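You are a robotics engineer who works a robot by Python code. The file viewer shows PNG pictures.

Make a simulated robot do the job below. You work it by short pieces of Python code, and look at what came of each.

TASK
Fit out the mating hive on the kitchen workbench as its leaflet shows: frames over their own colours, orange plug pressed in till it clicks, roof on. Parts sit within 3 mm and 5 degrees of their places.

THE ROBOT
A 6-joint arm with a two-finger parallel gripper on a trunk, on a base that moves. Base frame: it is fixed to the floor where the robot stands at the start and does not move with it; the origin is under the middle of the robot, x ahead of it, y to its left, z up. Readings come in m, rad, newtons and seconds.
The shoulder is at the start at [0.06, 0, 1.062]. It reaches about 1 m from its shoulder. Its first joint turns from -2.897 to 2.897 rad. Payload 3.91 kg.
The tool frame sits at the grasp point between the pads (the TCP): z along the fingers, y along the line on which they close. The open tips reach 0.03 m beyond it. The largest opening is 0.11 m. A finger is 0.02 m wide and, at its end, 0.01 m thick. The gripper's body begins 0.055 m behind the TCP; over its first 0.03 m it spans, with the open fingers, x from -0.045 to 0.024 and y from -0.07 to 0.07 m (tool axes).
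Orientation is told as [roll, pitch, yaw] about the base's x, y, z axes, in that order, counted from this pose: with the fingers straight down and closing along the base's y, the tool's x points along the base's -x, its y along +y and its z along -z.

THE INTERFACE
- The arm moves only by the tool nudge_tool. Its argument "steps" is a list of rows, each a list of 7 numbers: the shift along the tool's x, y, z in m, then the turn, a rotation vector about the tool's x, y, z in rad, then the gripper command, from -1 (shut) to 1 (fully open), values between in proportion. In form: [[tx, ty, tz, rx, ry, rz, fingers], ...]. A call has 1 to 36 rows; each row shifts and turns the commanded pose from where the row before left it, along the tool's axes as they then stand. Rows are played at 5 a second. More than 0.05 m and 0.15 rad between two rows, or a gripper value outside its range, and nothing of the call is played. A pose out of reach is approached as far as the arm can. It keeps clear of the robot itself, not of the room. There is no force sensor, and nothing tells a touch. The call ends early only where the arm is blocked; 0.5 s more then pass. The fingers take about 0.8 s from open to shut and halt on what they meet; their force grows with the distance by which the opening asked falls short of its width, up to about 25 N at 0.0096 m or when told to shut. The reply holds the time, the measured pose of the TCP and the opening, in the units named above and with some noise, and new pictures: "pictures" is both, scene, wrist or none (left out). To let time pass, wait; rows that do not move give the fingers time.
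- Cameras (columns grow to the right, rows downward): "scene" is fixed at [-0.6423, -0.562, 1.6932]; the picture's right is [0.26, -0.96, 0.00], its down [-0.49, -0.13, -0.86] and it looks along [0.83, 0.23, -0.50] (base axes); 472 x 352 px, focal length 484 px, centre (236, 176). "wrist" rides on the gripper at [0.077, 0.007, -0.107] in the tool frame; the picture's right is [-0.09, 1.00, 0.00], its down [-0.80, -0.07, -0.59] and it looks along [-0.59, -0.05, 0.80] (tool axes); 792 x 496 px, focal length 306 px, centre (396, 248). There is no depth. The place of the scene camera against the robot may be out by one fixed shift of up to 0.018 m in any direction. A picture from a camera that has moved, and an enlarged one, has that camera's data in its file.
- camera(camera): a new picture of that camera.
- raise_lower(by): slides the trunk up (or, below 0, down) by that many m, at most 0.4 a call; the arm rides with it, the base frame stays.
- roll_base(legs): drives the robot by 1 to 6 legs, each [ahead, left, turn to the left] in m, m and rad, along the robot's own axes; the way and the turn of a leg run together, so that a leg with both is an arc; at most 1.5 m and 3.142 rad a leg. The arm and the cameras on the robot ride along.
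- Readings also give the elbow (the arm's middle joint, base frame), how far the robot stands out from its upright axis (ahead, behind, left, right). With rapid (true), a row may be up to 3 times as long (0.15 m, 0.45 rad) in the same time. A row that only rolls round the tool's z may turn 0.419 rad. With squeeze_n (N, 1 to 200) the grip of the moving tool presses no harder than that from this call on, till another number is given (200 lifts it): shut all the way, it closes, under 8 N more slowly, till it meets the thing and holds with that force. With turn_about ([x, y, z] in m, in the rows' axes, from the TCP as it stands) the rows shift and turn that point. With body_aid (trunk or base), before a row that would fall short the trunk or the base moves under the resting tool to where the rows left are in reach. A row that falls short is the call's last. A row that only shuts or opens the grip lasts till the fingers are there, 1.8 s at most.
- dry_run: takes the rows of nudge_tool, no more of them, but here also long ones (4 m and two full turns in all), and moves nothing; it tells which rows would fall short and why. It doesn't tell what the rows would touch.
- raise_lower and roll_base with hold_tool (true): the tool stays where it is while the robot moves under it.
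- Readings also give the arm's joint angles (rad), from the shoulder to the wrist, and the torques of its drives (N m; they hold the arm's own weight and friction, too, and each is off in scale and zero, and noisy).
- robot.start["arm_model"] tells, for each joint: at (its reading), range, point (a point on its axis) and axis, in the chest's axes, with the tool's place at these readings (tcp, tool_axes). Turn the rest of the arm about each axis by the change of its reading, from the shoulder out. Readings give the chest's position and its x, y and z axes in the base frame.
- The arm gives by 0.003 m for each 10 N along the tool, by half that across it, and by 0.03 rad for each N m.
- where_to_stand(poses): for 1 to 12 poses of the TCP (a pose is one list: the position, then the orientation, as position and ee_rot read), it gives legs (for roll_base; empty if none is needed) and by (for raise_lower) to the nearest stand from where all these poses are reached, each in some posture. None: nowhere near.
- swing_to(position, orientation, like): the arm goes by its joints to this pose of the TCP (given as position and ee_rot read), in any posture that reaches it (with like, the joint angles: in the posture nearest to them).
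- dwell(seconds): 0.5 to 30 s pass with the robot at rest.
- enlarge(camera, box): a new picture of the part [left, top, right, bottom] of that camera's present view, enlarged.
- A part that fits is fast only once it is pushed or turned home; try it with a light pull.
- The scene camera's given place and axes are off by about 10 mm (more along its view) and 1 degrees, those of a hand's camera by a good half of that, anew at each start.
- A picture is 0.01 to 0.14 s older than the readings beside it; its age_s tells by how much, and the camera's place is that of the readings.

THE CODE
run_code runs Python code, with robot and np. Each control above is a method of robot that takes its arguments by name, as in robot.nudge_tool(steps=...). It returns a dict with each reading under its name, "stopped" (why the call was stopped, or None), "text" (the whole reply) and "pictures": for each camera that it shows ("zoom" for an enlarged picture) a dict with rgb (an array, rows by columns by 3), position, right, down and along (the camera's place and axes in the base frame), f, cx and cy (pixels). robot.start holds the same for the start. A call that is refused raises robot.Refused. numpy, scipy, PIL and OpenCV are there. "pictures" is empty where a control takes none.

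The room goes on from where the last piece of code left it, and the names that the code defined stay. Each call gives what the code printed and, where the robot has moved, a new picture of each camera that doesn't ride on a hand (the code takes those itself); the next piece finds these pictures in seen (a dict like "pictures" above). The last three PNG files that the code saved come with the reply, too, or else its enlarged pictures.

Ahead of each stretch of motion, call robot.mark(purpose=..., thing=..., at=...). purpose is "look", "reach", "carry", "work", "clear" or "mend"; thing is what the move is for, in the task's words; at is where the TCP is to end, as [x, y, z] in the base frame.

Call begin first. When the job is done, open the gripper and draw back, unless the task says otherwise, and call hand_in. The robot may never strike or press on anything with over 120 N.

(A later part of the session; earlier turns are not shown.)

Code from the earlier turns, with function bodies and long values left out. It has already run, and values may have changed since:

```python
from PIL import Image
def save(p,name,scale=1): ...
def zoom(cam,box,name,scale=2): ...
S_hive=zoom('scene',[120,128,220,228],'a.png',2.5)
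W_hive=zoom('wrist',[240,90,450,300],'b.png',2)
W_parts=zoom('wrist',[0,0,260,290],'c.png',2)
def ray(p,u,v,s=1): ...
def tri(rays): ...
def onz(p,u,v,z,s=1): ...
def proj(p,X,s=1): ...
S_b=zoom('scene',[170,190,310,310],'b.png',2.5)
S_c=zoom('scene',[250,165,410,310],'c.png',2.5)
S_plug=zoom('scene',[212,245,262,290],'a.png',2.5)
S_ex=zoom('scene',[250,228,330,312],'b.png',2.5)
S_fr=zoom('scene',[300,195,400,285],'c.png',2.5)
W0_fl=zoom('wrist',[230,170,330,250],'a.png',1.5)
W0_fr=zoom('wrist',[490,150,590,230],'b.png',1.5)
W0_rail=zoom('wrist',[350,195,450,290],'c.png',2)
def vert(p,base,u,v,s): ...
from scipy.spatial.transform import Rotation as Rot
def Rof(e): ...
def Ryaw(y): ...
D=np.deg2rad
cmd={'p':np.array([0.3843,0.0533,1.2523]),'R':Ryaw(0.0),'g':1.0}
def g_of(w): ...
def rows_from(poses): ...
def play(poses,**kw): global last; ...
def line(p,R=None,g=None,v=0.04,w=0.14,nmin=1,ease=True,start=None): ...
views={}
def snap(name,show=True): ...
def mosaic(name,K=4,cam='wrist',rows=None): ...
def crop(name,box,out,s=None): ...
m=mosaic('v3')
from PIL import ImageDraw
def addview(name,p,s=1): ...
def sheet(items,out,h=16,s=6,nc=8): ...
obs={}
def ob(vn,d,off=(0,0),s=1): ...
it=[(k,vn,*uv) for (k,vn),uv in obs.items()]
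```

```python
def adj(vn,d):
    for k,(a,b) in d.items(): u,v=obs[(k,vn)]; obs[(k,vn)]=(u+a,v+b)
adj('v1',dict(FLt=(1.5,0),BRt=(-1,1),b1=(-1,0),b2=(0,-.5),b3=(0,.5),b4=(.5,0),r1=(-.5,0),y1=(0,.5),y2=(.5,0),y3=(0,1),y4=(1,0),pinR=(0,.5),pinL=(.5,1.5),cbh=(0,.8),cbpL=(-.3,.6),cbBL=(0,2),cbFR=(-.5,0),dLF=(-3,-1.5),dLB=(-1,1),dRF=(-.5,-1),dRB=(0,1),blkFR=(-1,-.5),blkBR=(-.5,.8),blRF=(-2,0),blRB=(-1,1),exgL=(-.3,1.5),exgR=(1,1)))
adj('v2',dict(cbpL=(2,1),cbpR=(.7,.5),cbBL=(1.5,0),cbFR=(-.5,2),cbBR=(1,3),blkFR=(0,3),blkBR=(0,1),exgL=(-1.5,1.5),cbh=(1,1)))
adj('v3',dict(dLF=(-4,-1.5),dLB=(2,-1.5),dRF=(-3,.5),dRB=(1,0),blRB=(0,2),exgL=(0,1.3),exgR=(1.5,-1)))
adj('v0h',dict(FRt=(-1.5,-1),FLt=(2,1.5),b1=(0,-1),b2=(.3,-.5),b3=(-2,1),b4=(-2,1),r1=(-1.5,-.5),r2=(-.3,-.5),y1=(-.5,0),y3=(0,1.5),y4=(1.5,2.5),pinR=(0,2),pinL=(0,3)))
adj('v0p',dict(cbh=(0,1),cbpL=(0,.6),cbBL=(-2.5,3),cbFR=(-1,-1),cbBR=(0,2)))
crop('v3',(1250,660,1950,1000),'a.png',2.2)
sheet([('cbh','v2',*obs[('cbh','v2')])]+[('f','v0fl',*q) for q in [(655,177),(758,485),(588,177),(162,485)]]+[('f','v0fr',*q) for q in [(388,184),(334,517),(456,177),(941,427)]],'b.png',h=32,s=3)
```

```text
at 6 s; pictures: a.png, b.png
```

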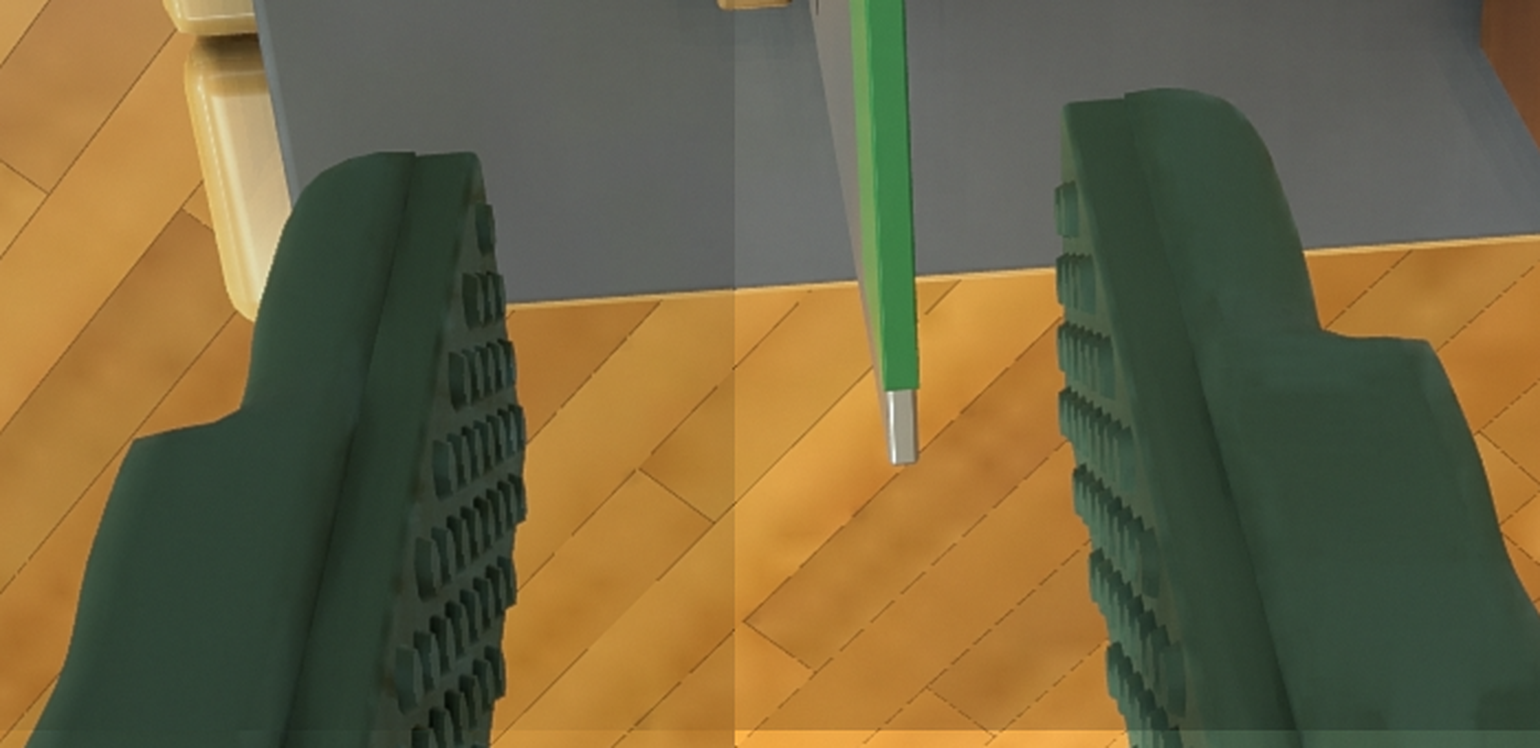

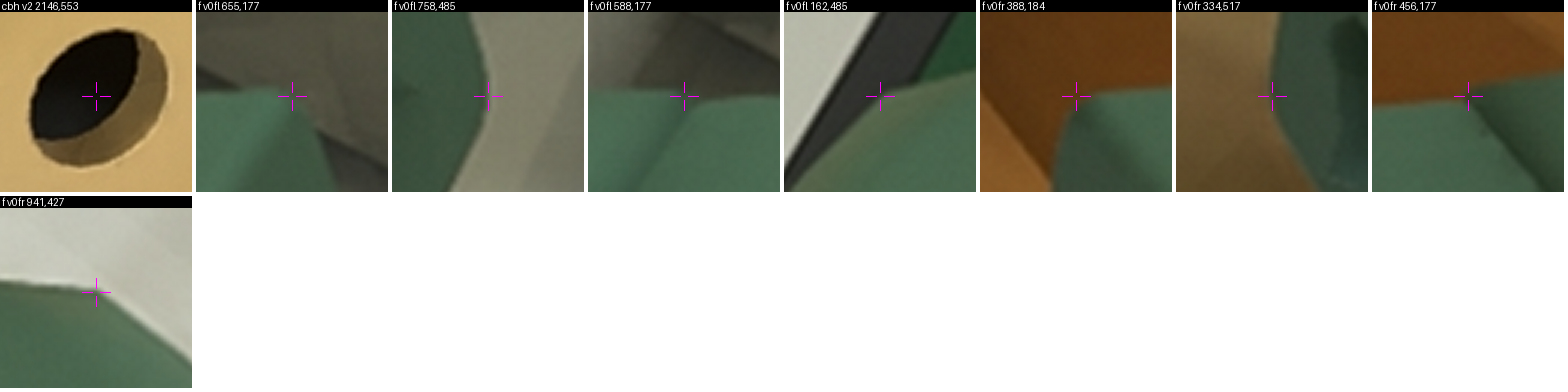

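```python
from scipy.optimize import least_squares
def camR(p):
    M=np.array([p['right'],p['down'],p['along']]).T; U,_,Vt=np.linalg.svd(M); return U@Vt
rd={'v0':robot.start,'v1':views['v1']['last'],'v2':views['v2']['last'],'v3':views['v3']['last']}
cs=[];Rs=[]
for k,r in rd.items():
    Rt=Rof(r['ee_rot']); cs.append(Rt.T@(views[k]['position']-np.array(r['position']))); Rs.append(Rt.T@camR(views[k]))
print(np.array(cs)); Rc0=Rot.from_matrix(Rs).mean().as_matrix(); print(Rc0.T); print([Rot.from_matrix(Rc0.T@x).as_rotvec()*1000 for x in Rs])
c0=np.array([0.077,0.007,-0.107])
def grp(vn): return 'v0' if vn.startswith('v0') else vn
def toolpose(vn):
    p=views[vn]; Rt=camR(p)@Rc0.T; return np.array(p['position'])-Rt@c0,Rt
fobs=[] # (feature, side, width, view, u, v)
for k,l,r_ in [('tip',(655,176),(388,184)),('far',(758,487),(334,517)),('seam',(590,177),(456,177)),('notch',(162,485),(941,426))]:
    fobs+= [(k,-1,0.1101,'v0fl',*l),(k,1,0.1101,'v0fr',*r_)]
for k,l,r_ in [('tip',(477,152),(1064,103)),('seam',(415,153),(1125,95)),('notch',(135,438),(1428,341))]:
    fobs+= [(k,-1,0.0306,'v3',1250+l[0]/2.2,660+l[1]/2.2),(k,1,0.0306,'v3',1250+r_[0]/2.2,660+r_[1]/2.2)]
def pix(p,pos,Rm,X):
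    x=(np.asarray(X)-pos)@Rm
    return np.stack([x[...,0]/x[...,2]*p['f']+p['cx'],x[...,1]/x[...,2]*p['f']+p['cy']],-1)
def bundle(sp=0.0005,sr=0.0015,verbose=True,extra=None):
    global cal,PT,dpose
    names=sorted({k for k,_ in obs}); names=[n for n in names if len({grp(v) for k,v in obs if k==n})>=2]
    gs=sorted({grp(v) for _,v in obs}); fk=['tip','far','seam','notch']
    X0=[tri([ray(views[v],*uv) for (k,v),uv in obs.items() if k==n])[0] for n in names]
    F0=[[0.01,0.001,0.03],[-0.01,0.001,0.03],[0.01,0.004,0.03],[0.01,0.015,0.01]]
    x0=np.r_[np.zeros(6+6*len(gs)),np.ravel(F0),np.ravel(X0)]
    tp={g:toolpose(g) for g in gs}
    def unpack(x):
        dp=dict(zip(gs,x[6:6+6*len(gs)].reshape(-1,6))); o=6+6*len(gs)
        return x[:6],dp,dict(zip(fk,x[o:o+12].reshape(-1,3))),dict(zip(names,x[o+12:].reshape(-1,3)))
    def res(x,det=False):
        c,dp,F,X=unpack(x); cc=c0+c[:3]; Rc=Rc0@Rot.from_rotvec(c[3:]).as_matrix()
        out=[c[:3]/0.005,c[3:]/0.01]; cam={}; dd=[]
        for g in gs:
            t,R=tp[g]; R=Rot.from_rotvec(dp[g][3:]).as_matrix()@R; t=t+dp[g][:3]; cam[g]=(t+R@cc,R@Rc)
            out+=[dp[g][:3]/sp,dp[g][3:]/sr]
        for (k,v),uv in obs.items():
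            if k in X:
                e=(pix(views[v],*cam[grp(v)],X[k])-uv)*1222/views[v]['f']; out.append(e/1.0); dd.append((k,v,e))
        for k,s,w,v,a,b in fobs:
            e=(pix(views[v],cc,Rc,[F[k][0],s*(w/2+F[k][1]),F[k][2]])-(a,b))*1222/views[v]['f']; out.append(e/1.0); dd.append((k,v,e))
        out.append([(F['tip'][2]-0.03)/0.001,(F['far'][2]-F['tip'][2])/0.0002,(F['far'][0]+F['tip'][0])/0.0005,(F['far'][1]-F['tip'][1])/0.0002])
        if extra: out.append(extra(X))
        return dd if det else np.concatenate(out)
    s=least_squares(res,x0,loss='soft_l1',f_scale=2,x_scale=0.001)
    c,dpose,F,PT=unpack(s.x); cal=(c0+c[:3],Rc0@Rot.from_rotvec(c[3:]).as_matrix())
    cov=np.linalg.inv(s.jac.T@s.jac)
    print('cam corr',c*1000,'sd',np.sqrt(np.diag(cov))[:6]*1000)
    if verbose:
        for g in gs: print(g,dpose[g]*1000)
        print(F)
        dd=res(s.x,True); print('rms',np.sqrt(np.mean([e@e/2 for *_,e in dd])),[(k,v,np.round(e,1)) for k,v,e in dd if np.linalg.norm(e)>2])
        for n in names: print(n,PT[n])
bundle()
```

```text
[[ 0.0776  0.0062 -0.1055]
 [ 0.0773  0.0076 -0.1063]
 [ 0.0783  0.0073 -0.1058]
 [ 0.078   0.0059 -0.1089]]
[[-0.0868  0.9962 -0.0008]
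 [-0.801  -0.0703 -0.5945]
 [-0.5923 -0.051   0.8041]]
[array([-1.5552, -0.2728,  0.2228]), array([-0.1501, -0.3985,  0.0155]), array([ 0.2691, -0.7875,  2.1955]), array([ 1.4362,  1.4589, -2.4338])]
cam corr [-5.3826 -3.2047 -0.5429 -7.4891 -2.2539 -0.1184] sd [0.4833 0.1902 1.0528 2.1059 1.1923 0.6355]
v0 [ 0.0314  0.0228  0.1051 -0.0607  0.0346  0.4685]
v1 [-0.0995 -0.0262 -0.1447 -0.2681  0.7678 -0.1443]
v2 [ 0.1337 -0.1343  0.3473 -0.6196 -0.9431 -0.1077]
v3 [-0.065   0.1378 -0.3022  0.3761  0.3218 -0.1028]
{'tip': array([0.0097, 0.0008, 0.03  ]), 'far': array([-0.0097,  0.0008,  0.03  ]), 'seam': array([0.0099, 0.0042, 0.0298]), 'notch': array([0.0102, 0.0144, 0.0003])}
rms 0.23578182220988309 []
FLt [0.5372 0.0828 1.0346]
FRt [ 0.4072 -0.0803  1.034 ]
b1 [ 0.4623 -0.0109  0.9792]
b2 [0.4738 0.0046 0.9811]
b3 [ 0.4618 -0.0109  1.0346]
b4 [0.4737 0.0045 1.0348]
blRB [ 0.2723 -0.5871  0.9982]
blRF [ 0.257  -0.5763  0.9978]
blkBR [ 0.2489 -0.3435  0.9149]
blkFR [ 0.2171 -0.3203  0.9146]
cbBL [ 0.4948 -0.3018  0.9116]
cbBR [ 0.3708 -0.4712  0.9115]
cbFR [ 0.2662 -0.3935  0.912 ]
cbh [ 0.4065 -0.3112  0.9124]
cbpL [ 0.4388 -0.2675  0.9123]
cbpR [ 0.3213 -0.4274  0.9122]
dLB [ 0.2661 -0.4423  1.0138]
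dLF [ 0.2615 -0.4389  1.0137]
dRB [ 0.2025 -0.5289  1.0139]
dRF [ 0.198  -0.5258  1.0136]
exgL [ 0.1882 -0.4177  1.0135]
exgR [ 0.1552 -0.4627  1.0136]
pinL [0.5844 0.038  1.0403]
pinR [ 0.4609 -0.1163  1.0406]
r1 [0.4826 0.0153 0.9809]
r2 [0.4945 0.0308 0.9815]
y1 [0.5041 0.0418 0.9802]
y2 [0.5156 0.0571 0.9816]
y3 [0.5038 0.0416 1.0346]
y4 [0.5162 0.0571 1.0345]
at 6 s; pictures: none, as the robot has not moved
```

```python
def cv(vn):
    p=dict(views[vn]); t,R=toolpose(vn); d=dpose.get(grp(vn),np.zeros(6))
    R=Rot.from_rotvec(d[3:]).as_matrix()@R; t=t+d[:3]; Rc=R@cal[1]
    p.update(position=t+R@cal[0],right=Rc[:,0],down=Rc[:,1],along=Rc[:,2],tp=t,tR=R); return p
def sethive(o,ang):
    global HO,HR,HA
    HO=np.array(o); HA=ang; HR=np.array([[np.cos(ang),np.sin(ang),0],[np.sin(ang),-np.cos(ang),0],[0,0,1]]).T  # a (to yellow end), b (to back), up
def toH(X): return (np.asarray(X)-HO)@HR
def frH(x): return HO+np.asarray(x)@HR.T
sethive([0.52265,-0.03915,1.0344],D(51.4))
for k in ['FLt','FRt','pinL','pinR','b3','b4','y3','y4','r1','r2']: print(k,toH(PT[k])*1000)
print('BRt',toH(onz(cv('v1'),*obs[('BRt','v1')],HO[2]))*1000)
crop('v0r',(780,280,1100,560),'a.png',4)
crop('v1',(2400,600,2640,800),'b.png',5)
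crop('v0r',(500,740,720,920),'c.png',4)
print(onz(cv('v3'),958/0.6,189/0.6,0.8935), onz(cv('v3'),985/0.6,264/0.6,1.0135), onz(cv('v3'),996/0.6,521/0.6,1.0135))
```

```text
FLt [104.3743 -64.6907   0.2291]
FRt [-104.243   -64.5581   -0.4364]
pinL [98.795   0.1098  5.8815]
pinR [-98.8115  -0.1418   6.1863]
b3 [-15.9073 -65.1454   0.1885]
b4 [  3.6016 -65.4576   0.44  ]
y3 [ 51.3562 -65.1443   0.1871]
y4 [ 71.2525 -65.0874   0.137 ]
r1 [ 17.5579 -65.2749 -53.4885]
r2 [ 37.1532 -65.6309 -52.9169]
BRt [-104.3816   64.4949    0.    ]
[ 0.1875 -0.4093  0.8935] [ 0.192  -0.4122  1.0135] [ 0.1514 -0.4675  1.0135]
at 6 s; pictures: a.png, b.png, c.png
```

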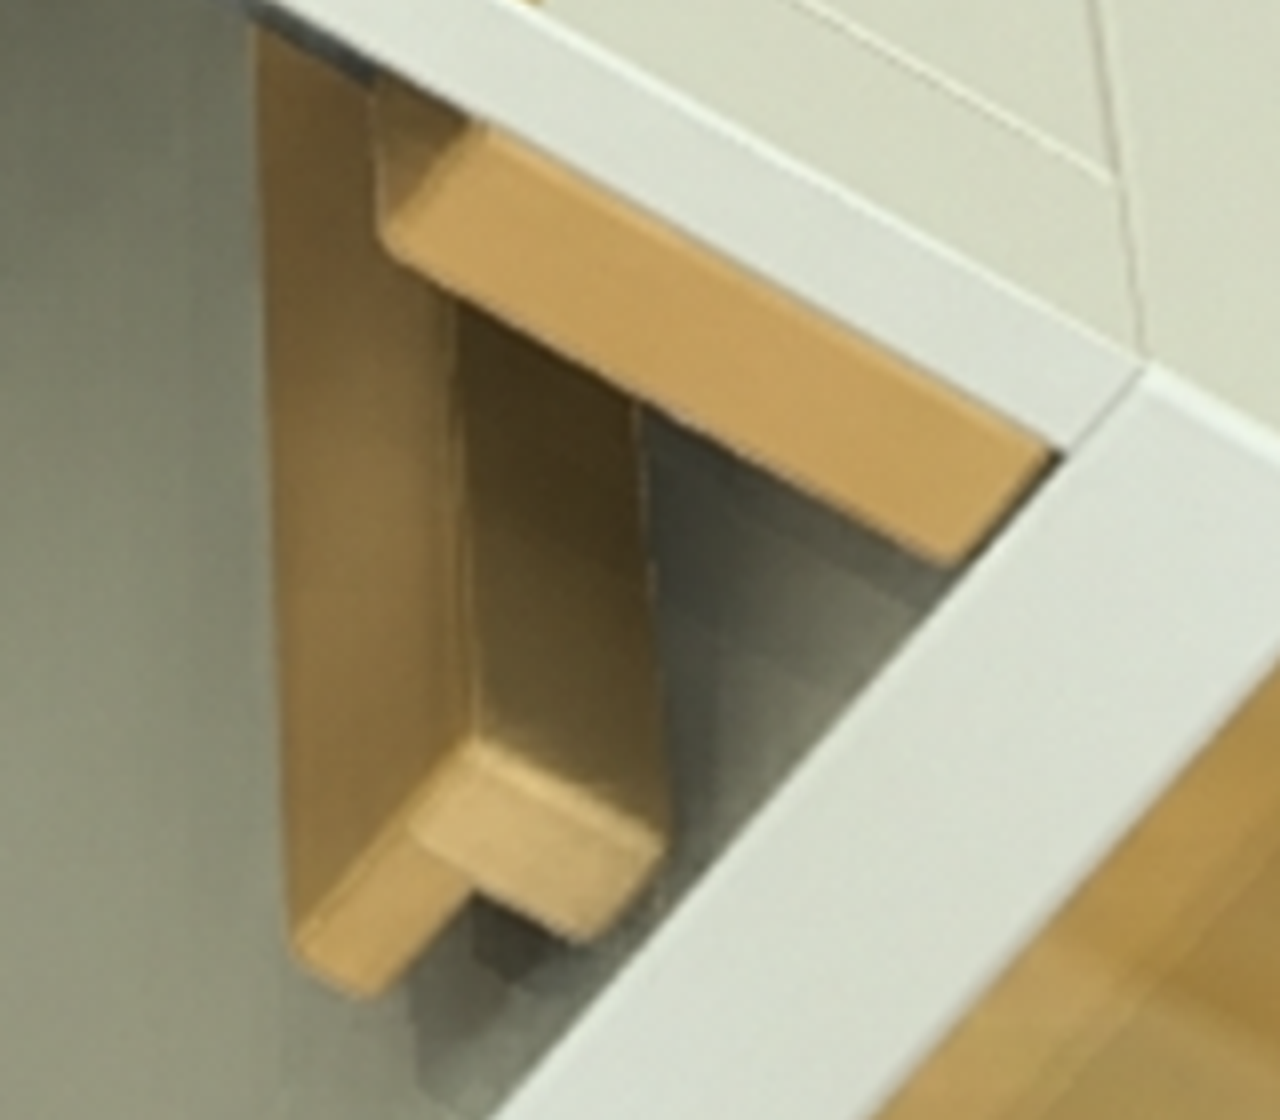

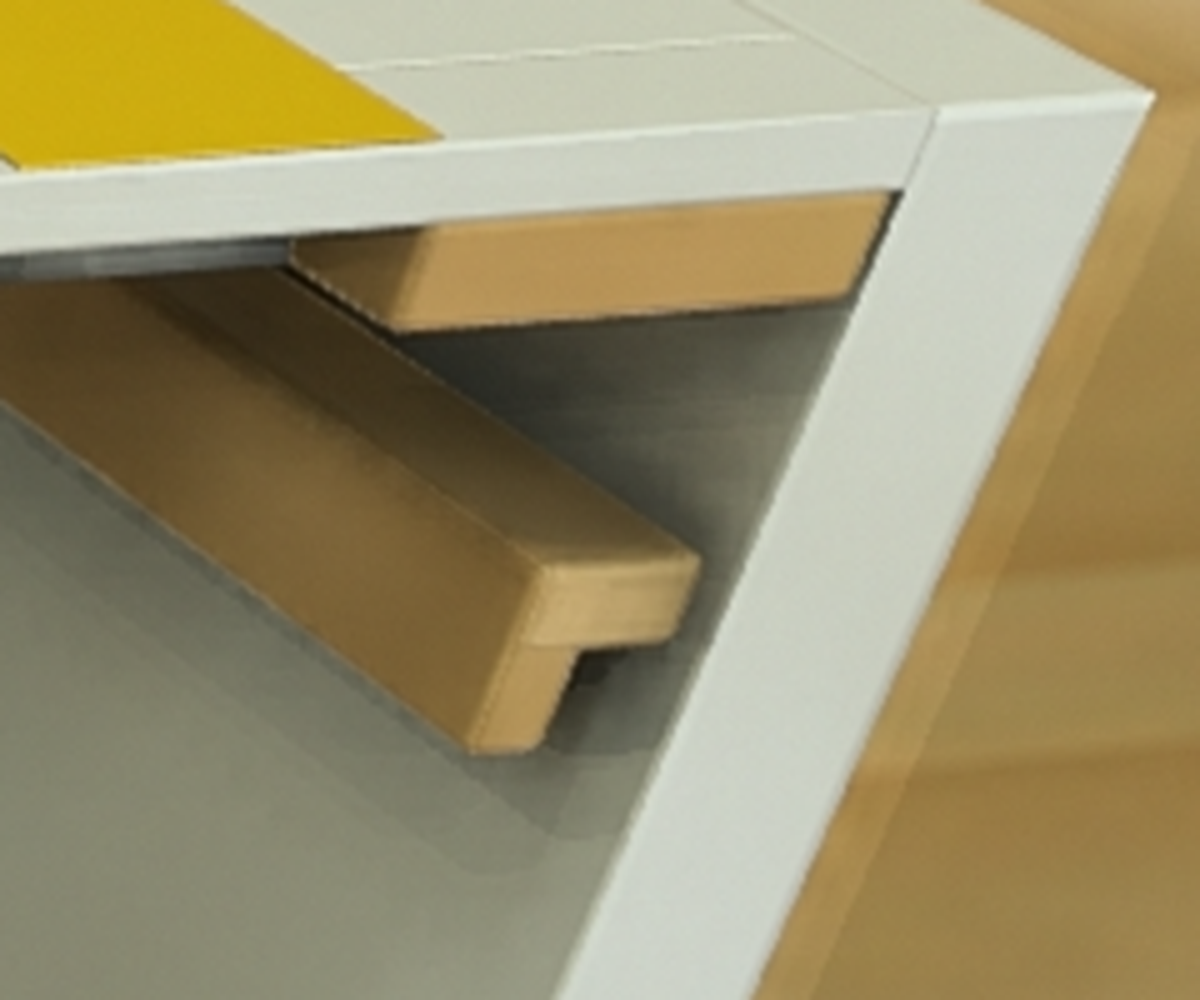

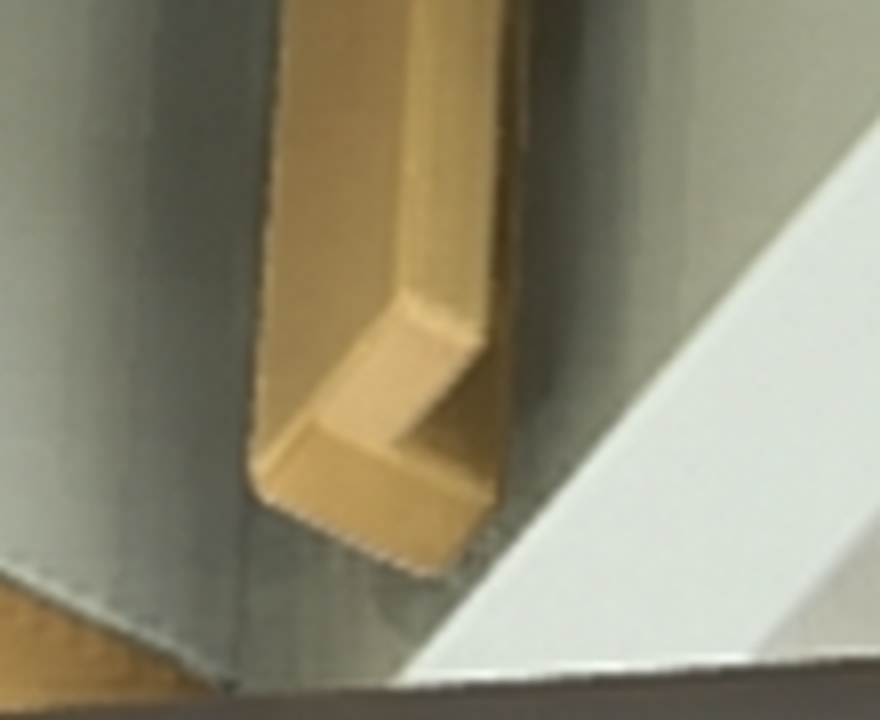

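```python
A=cv('v0r');B=cv('v1')
for k,a,b in [('innercorner',(475,888),(578,650)),('lip end in',(368,1003),(538,752)),('lip end out',(288,952),(470,753)),('outer',(478,738),(540,563)),('wall front',(670,843),(703,555)),('wall in',(585,945),(672,640)),('wall corner',(1063,455),(905,191))]:
    X,r=tri([ray(A,780+a[0]/4,280+a[1]/4),ray(B,2400+b[0]/5,600+b[1]/5)]); print(k,toH(X)*1000,r*1000)
zt=HO[2]-0.008
for zt in (HO[2]-0.008,HO[2]-0.010):
  print([toH(onz(A,500+u/4,740+v/4,zt))*1000 for u,v in [(388,443),(488,342),(405,295),(498,500),(250,485),(435,582)]])
```

```text
innercorner [ 89.55   -35.9342  -2.2037] [0.0478 0.0478]
lip end in [ 88.9742 -30.7477  -1.3847] [0.0193 0.0193]
lip end out [ 85.9906 -30.6181  -2.017 ] [0.0233 0.0233]
outer [ 86.6771 -40.3282  -3.2167] [0.1777 0.1777]
wall front [ 93.3826 -41.1225  -1.5813] [0.0442 0.0442]
wall in [ 93.2071 -36.7234  -1.0448] [0.0663 0.0663]
wall corner [ 93.717  -61.0501   0.9379] [0.0164 0.0164]
[array([91.6904, 40.3892, -8.    ]), array([92.0933, 34.4338, -8.    ]), array([88.5297, 34.1806, -8.    ]), array([96.3409, 40.5396, -8.    ]), array([88.6968, 44.7661, -8.    ]), array([96.5693, 45.0933, -8.    ])]
[array([ 92.5821,  41.9791, -10.    ]), array([ 92.9874,  35.9879, -10.    ]), array([ 89.4024,  35.7332, -10.    ]), array([ 97.2606,  42.1305, -10.    ]), array([ 89.5705,  46.3824, -10.    ]), array([ 97.4904,  46.7116, -10.    ])]
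at 6 s; pictures: none, as the robot has not moved
```

```python
Z=zoom('wrist',[370,65,440,135],'a.png',2); addview('v3z',Z,2)
def grp(vn): return vn[:2] if vn[0]=='v' and vn[1].isdigit() and not vn[2:3].isdigit() else vn
crop('v1',(150,640,700,920),'b.png',2.8)
crop('v2',(1270,800,1480,1160),'c.png',3)
```

```text
at 6 s; pictures: a.png, b.png, c.png
```

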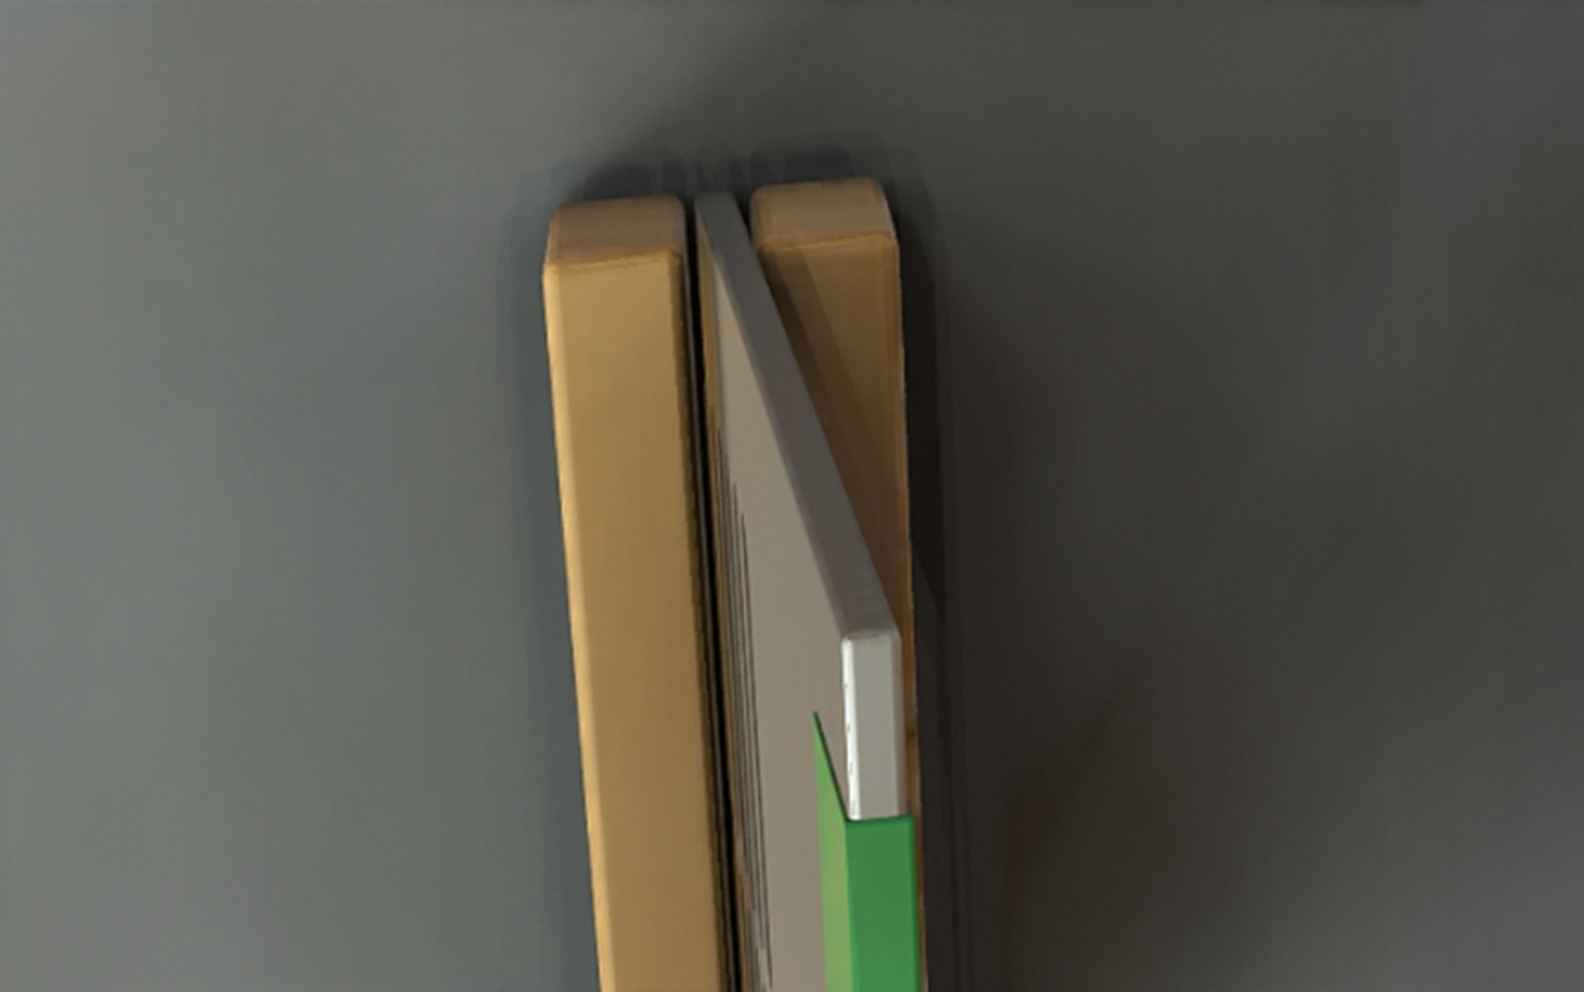

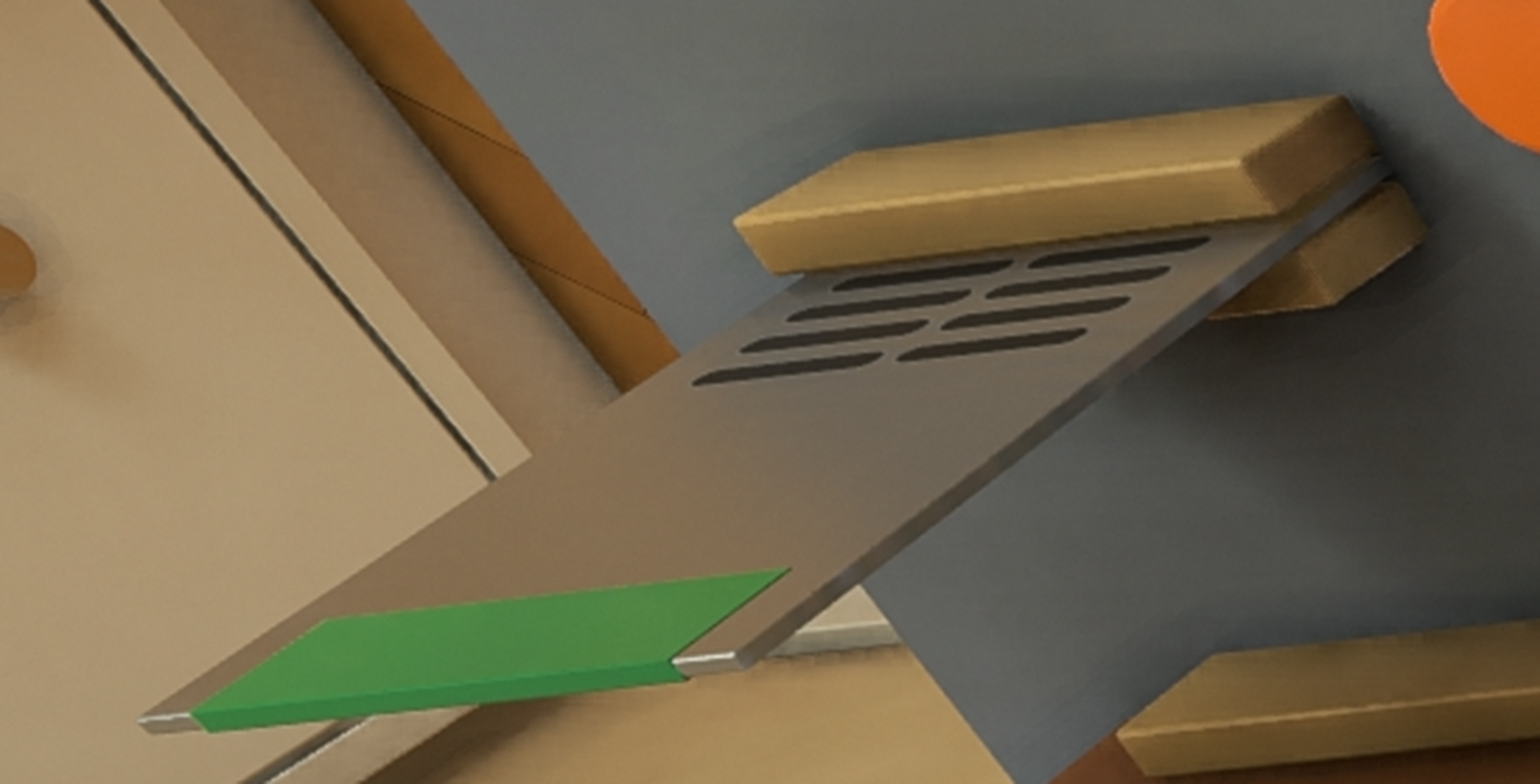

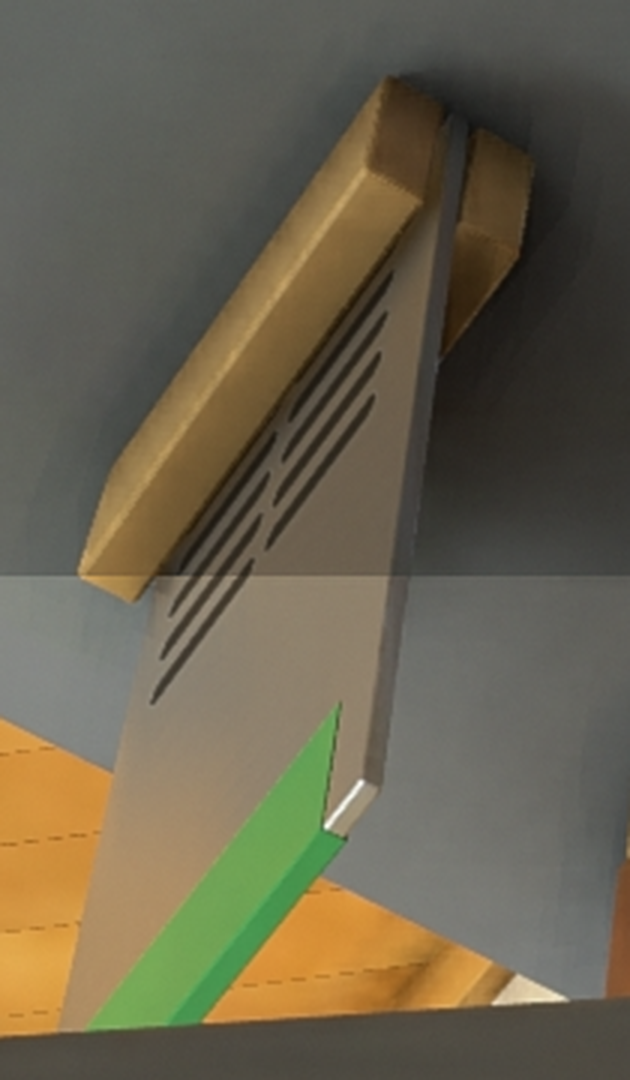

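```python
X,r=tri([ray(cv('v3z'),714,192),ray(cv('v2'),1270+456/3,800+117/3),ray(cv('v1'),150+1383/2.8,640+163/2.8)]); print(X,r)
Xt,r=tri([ray(cv('v3z'),871,630),ray(cv('v2'),1270+371/3,800+783/3),ray(cv('v1'),150+742/2.8,640+661/2.8)]); print(Xt,r)
U=np.array([np.cos(D(53.8)),np.sin(D(53.8)),0]); N=np.array([U[1],-U[0],0])
print('lean',(Xt-X)@N,(Xt-X)@U, 'thick',np.linalg.norm(onz(cv('v3z'),843,640,1.0135)-onz(cv('v3z'),900,636,1.0135)))
slot=onz(cv('v3z'),718,192,X[2])
cen=np.array([0.1717,-0.4402,1.0135]); cen=cen-N*((cen-slot)@N); print(cen)
```

```text
[ 0.1878 -0.4089  0.8977] [0.0003 0.0002 0.0002]
[ 0.1922 -0.4121  1.0131] [0.0001 0.0001 0.    ]
lean 0.005357217547140627 4.3242666952199866e-05 thick 0.0022205503287973582
[ 0.1677 -0.4373  1.0135]
at 6 s; pictures: none, as the robot has not moved
```

```python
gp=cen-0.016*U; gp[2]=1.0313
robot.mark(purpose='reach',thing='queen excluder (grey plate, leaflet step 2)',at=[float(x) for x in gp])
Rp=Ryaw(D(-126.2))
P=line(gp,Rp,v=0.02)
r=play(P)
def tcp_now():
    p=robot.camera(camera='wrist')['pictures']['wrist']; views['_']=p; t,R=toolpose('_'); return t,R
t,R=tcp_now(); print(t,(t-gp)*1000,Rot.from_matrix(R@Rp.T).as_rotvec()*1000)
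Z=zoom('wrist',[300,40,500,260],'a.png',1.5)
```

```text
t 6.9 n 4 pos [0.1581, -0.4506, 1.0297] rot [0.0, 0.004, -2.197] w 0.0306 err mm [-0.1 -0.4 -1.6] mrad [ 3.2 -2.4  5.6] stopped None
   q [1.216, 0.517, 0.0, 1.581, 0.003, 1.044, 0.979] tau [-0.05, -16.5, 0.06, -6.06, -0.9, -0.04, 0.02] chest [-0.0001, -0.0014, 1.0609]
[ 0.1582 -0.4501  1.032 ] [-0.0179  0.045   0.7045] [ 1.0705 -2.6209  2.6239]
at 7 s; pictures: scene, a.png
```

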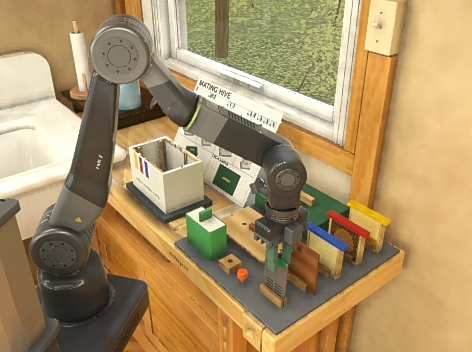

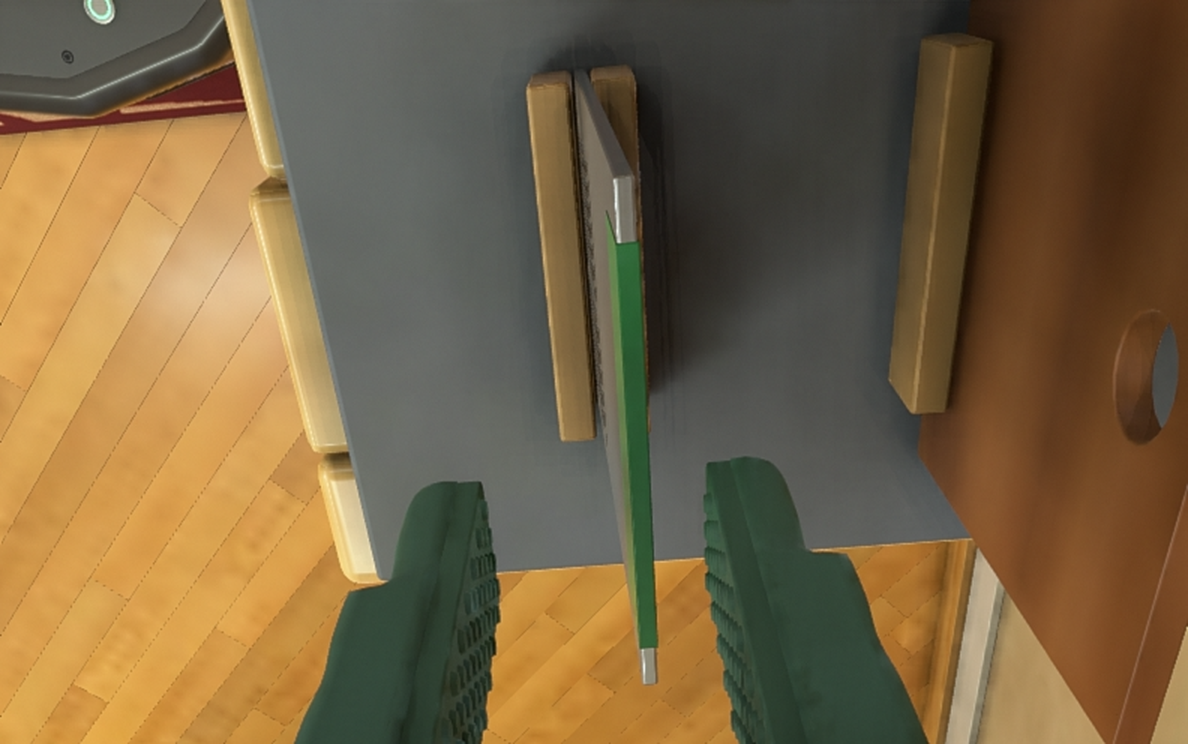

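```python
addview('v4z',Z,1.5)
def grip(ws,**kw): return play([(cmd['p'].copy(),cmd['R'].copy(),g_of(w)) for w in ws],**kw)
r=grip([0.014,0.0])
Z=zoom('wrist',[300,40,500,260],'a.png',1.5); addview('v5z',Z,1.5)
```

```text
t 8.1 n 2 pos [0.1573, -0.4495, 1.0308] rot [0.001, 0.004, -2.206] w 0.0014 err mm [-0.9  0.7 -0.5] mrad [ 2.6 -3.2 -3.4] stopped None
   q [1.215, 0.518, 0.0, 1.578, 0.005, 1.045, 0.988] tau [0.28, -16.37, 0.18, -6.58, -0.87, 0.03, 0.0] chest [-0.0001, -0.0014, 1.0609]
at 8 s; pictures: scene, a.png
```

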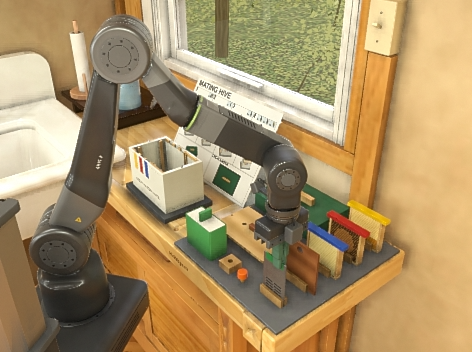

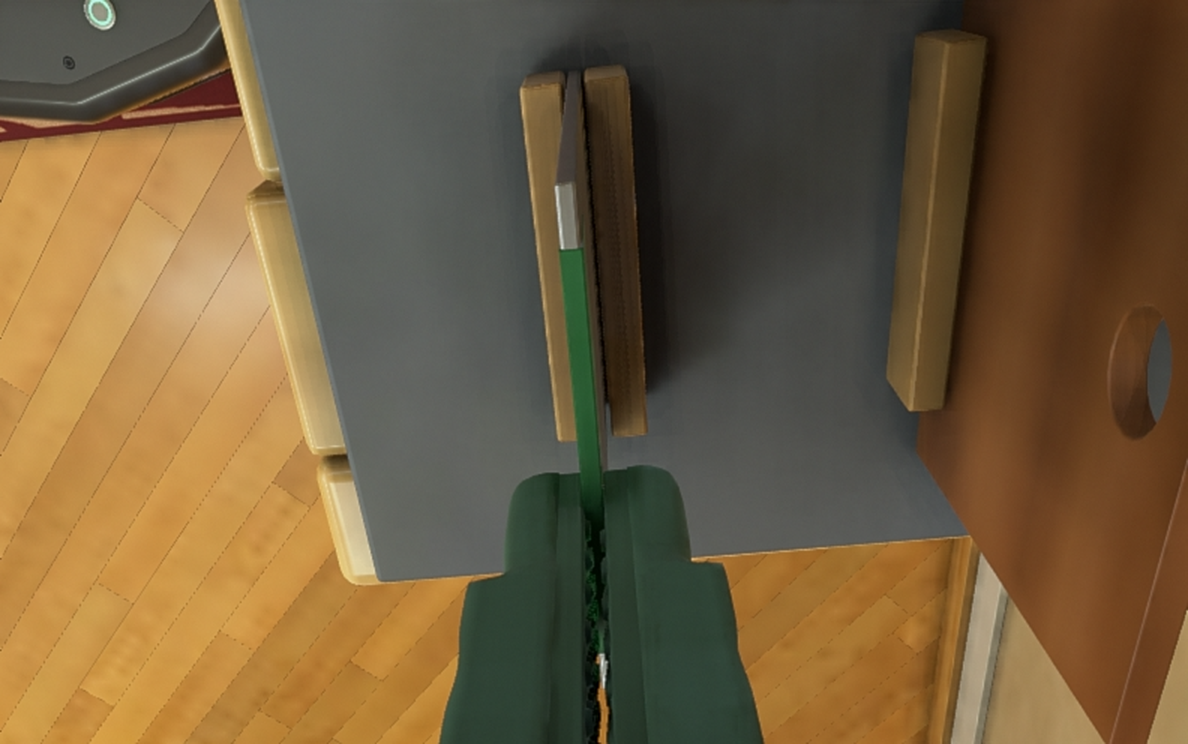

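```python
from scipy.spatial.transform import Slerp
def flow(wps,v=0.045,w=0.14,blend=0.04,v0=0.012,v1=0.012,acc=0.016):
    """wps: list of (p,R or None,g or None); corners rounded, eased ends"""
    Ps=[cmd['p']];Rs=[cmd['R']];Gs=[cmd['g']]
    for p,R,g in wps:
        Ps.append(np.array(p,float));Rs.append(Rs[-1] if R is None else R);Gs.append(Gs[-1] if g is None else g)
    Ps=np.array(Ps); rv=np.array([Rot.from_matrix(R@Rs[0].T).as_rotvec() for R in Rs])
    X=np.c_[Ps,rv,Gs]; L=np.maximum(np.linalg.norm(np.diff(Ps,axis=0),axis=1),1e-6)
    dense=[X[0]]
    def seg(a,b): return [a+(b-a)*t for t in np.linspace(0,1,200)[1:]]
    cur=X[0]
    for i in range(1,len(X)-1):
        ra=min(blend,L[i-1]*0.5); rb=min(blend,L[i]*0.5)
        a=X[i]+(X[i-1]-X[i])*ra/L[i-1]; b=X[i]+(X[i+1]-X[i])*rb/L[i]
        dense+=seg(cur,a); dense+=[(1-t)**2*a+2*t*(1-t)*X[i]+t*t*b for t in np.linspace(0,1,100)[1:]]; cur=b
    dense+=seg(cur,X[-1]); dense=np.array(dense)
    d=np.diff(dense,axis=0); ds=np.maximum(np.linalg.norm(d[:,:3],axis=1),np.linalg.norm(d[:,3:6],axis=1)*v/w)+1e-12
    S=np.r_[0,np.cumsum(ds)]; T=S[-1]
    n=1
    while True:
        st=np.array([min(v,v0+acc*i,v1+acc*(n-1-i)) for i in range(n)])
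        if st.sum()>=T: break
        n+=1
    s=np.cumsum(st)/st.sum()*T
    Y=np.array([np.interp(s,S,dense[:,k]) for k in range(7)]).T
    return [(y[:3],Rot.from_rotvec(y[3:6]).as_matrix()@Rs[0],float(np.clip(y[6],-1,1))) for y in Y]
Rh=Ryaw(HA-np.pi/2)
tgt=frH([0.0914,0.016,0]); hov=np.r_[tgt[:2],1.186]
robot.mark(purpose='carry',thing='queen excluder (grey plate, leaflet step 2)',at=[float(tgt[0]),float(tgt[1]),1.066])
P=flow([(np.r_[cmd['p'][:2],1.18],None,None),(np.r_[tgt[:2]-0.03*U[:2],1.21],Rh,None),(hov,None,None)],blend=0.05)
print(len(P)); print(np.array([p for p,_,_ in P]))
print(robot.dry_run(steps=rows_from(P))['text'])
r=play(P)
m=mosaic('v6'); crop('v6',(500,0,2300,1200),'a.png')
```

```text
20
[[ 0.1582 -0.4502  1.043 ]
 [ 0.1582 -0.4502  1.0704]
 [ 0.1582 -0.4502  1.1133]
 [ 0.1616 -0.4466  1.1566]
 [ 0.1848 -0.4216  1.1812]
 [ 0.2146 -0.3895  1.1841]
 [ 0.2445 -0.3573  1.1862]
 [ 0.2743 -0.3251  1.1884]
 [ 0.3042 -0.293   1.1905]
 [ 0.334  -0.2608  1.1927]
 [ 0.3639 -0.2287  1.1948]
 [ 0.3938 -0.1965  1.197 ]
 [ 0.4236 -0.1643  1.1991]
 [ 0.4535 -0.1322  1.2013]
 [ 0.4834 -0.1     1.2034]
 [ 0.5132 -0.0678  1.2056]
 [ 0.5431 -0.0357  1.2077]
 [ 0.5718 -0.0039  1.2054]
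 [ 0.5868  0.0149  1.1933]
 [ 0.5922  0.0223  1.186 ]]
every row is in reach
t 13.2 n 20 pos [0.59, 0.0213, 1.1857] rot [0.003, 0.004, -0.678] w 0.0014 err mm [-2.2 -1.  -0.3] mrad [ 4.8  1.2 -4.3] stopped None
   q [-0.161, 0.518, 0.0, 1.105, 0.003, 1.518, 0.838] tau [0.23, -18.43, 0.0, -8.09, -0.97, 0.0, -0.01] chest [0.0019, 0.001, 1.0621]
at 13 s; pictures: scene, a.png
```

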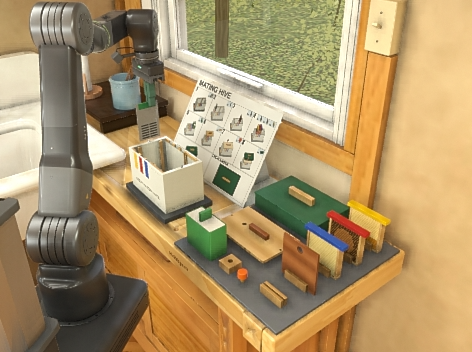

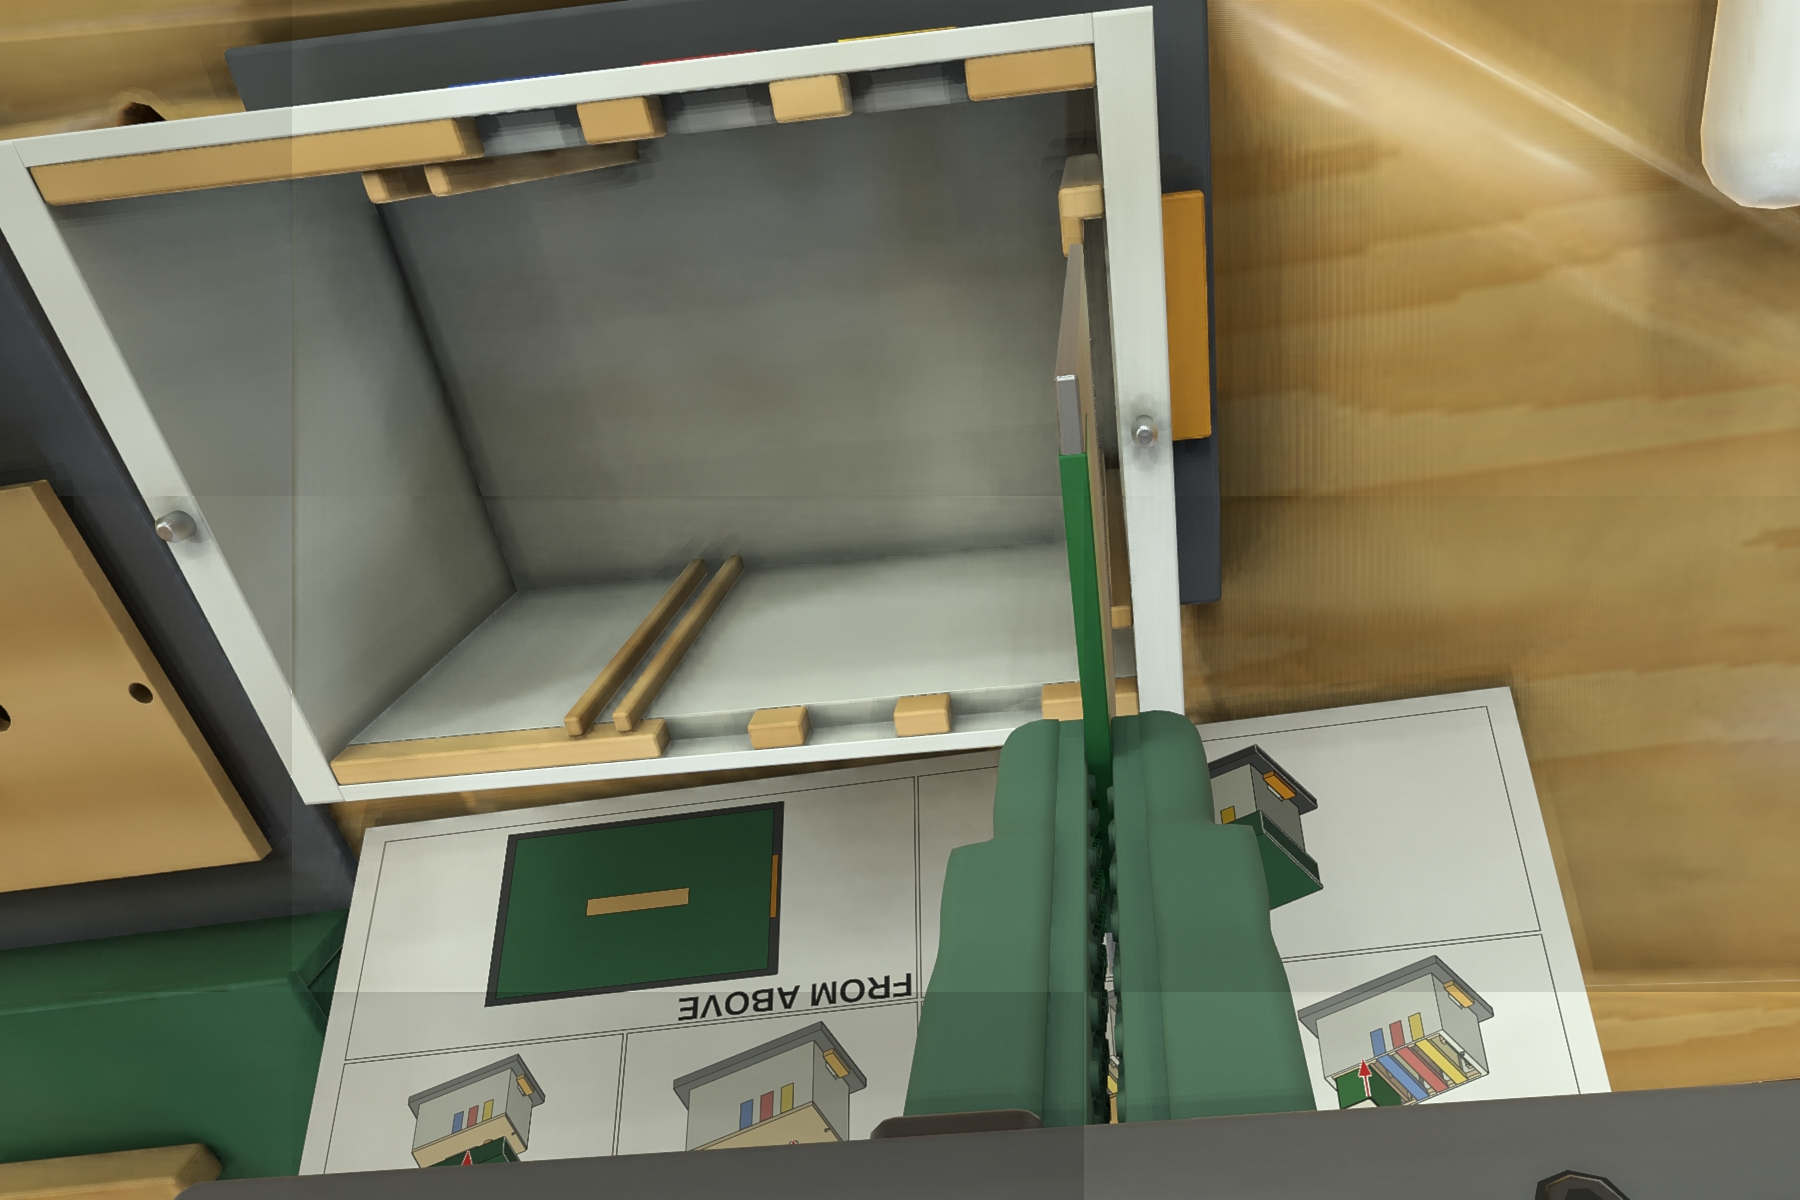

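```python
ob('v6',{'pinL':(1145,436),'pinR':(167,531),'FLt':(1153,7),'BRt':(305,804),'cbpL':(140,693),'cbBL':(261,861)},(500,0))
sheet([(k,v,*uv) for (k,v),uv in obs.items() if v=='v6'],'a.png',h=20,s=6,nc=6)
Z=zoom('wrist',[375,30,425,100],'b.png',2); addview('v6a',Z,2)
Z=zoom('wrist',[380,125,425,185],'c.png',2); addview('v6b',Z,2)
```

```text
at 13 s; pictures: a.png, b.png, c.png
```

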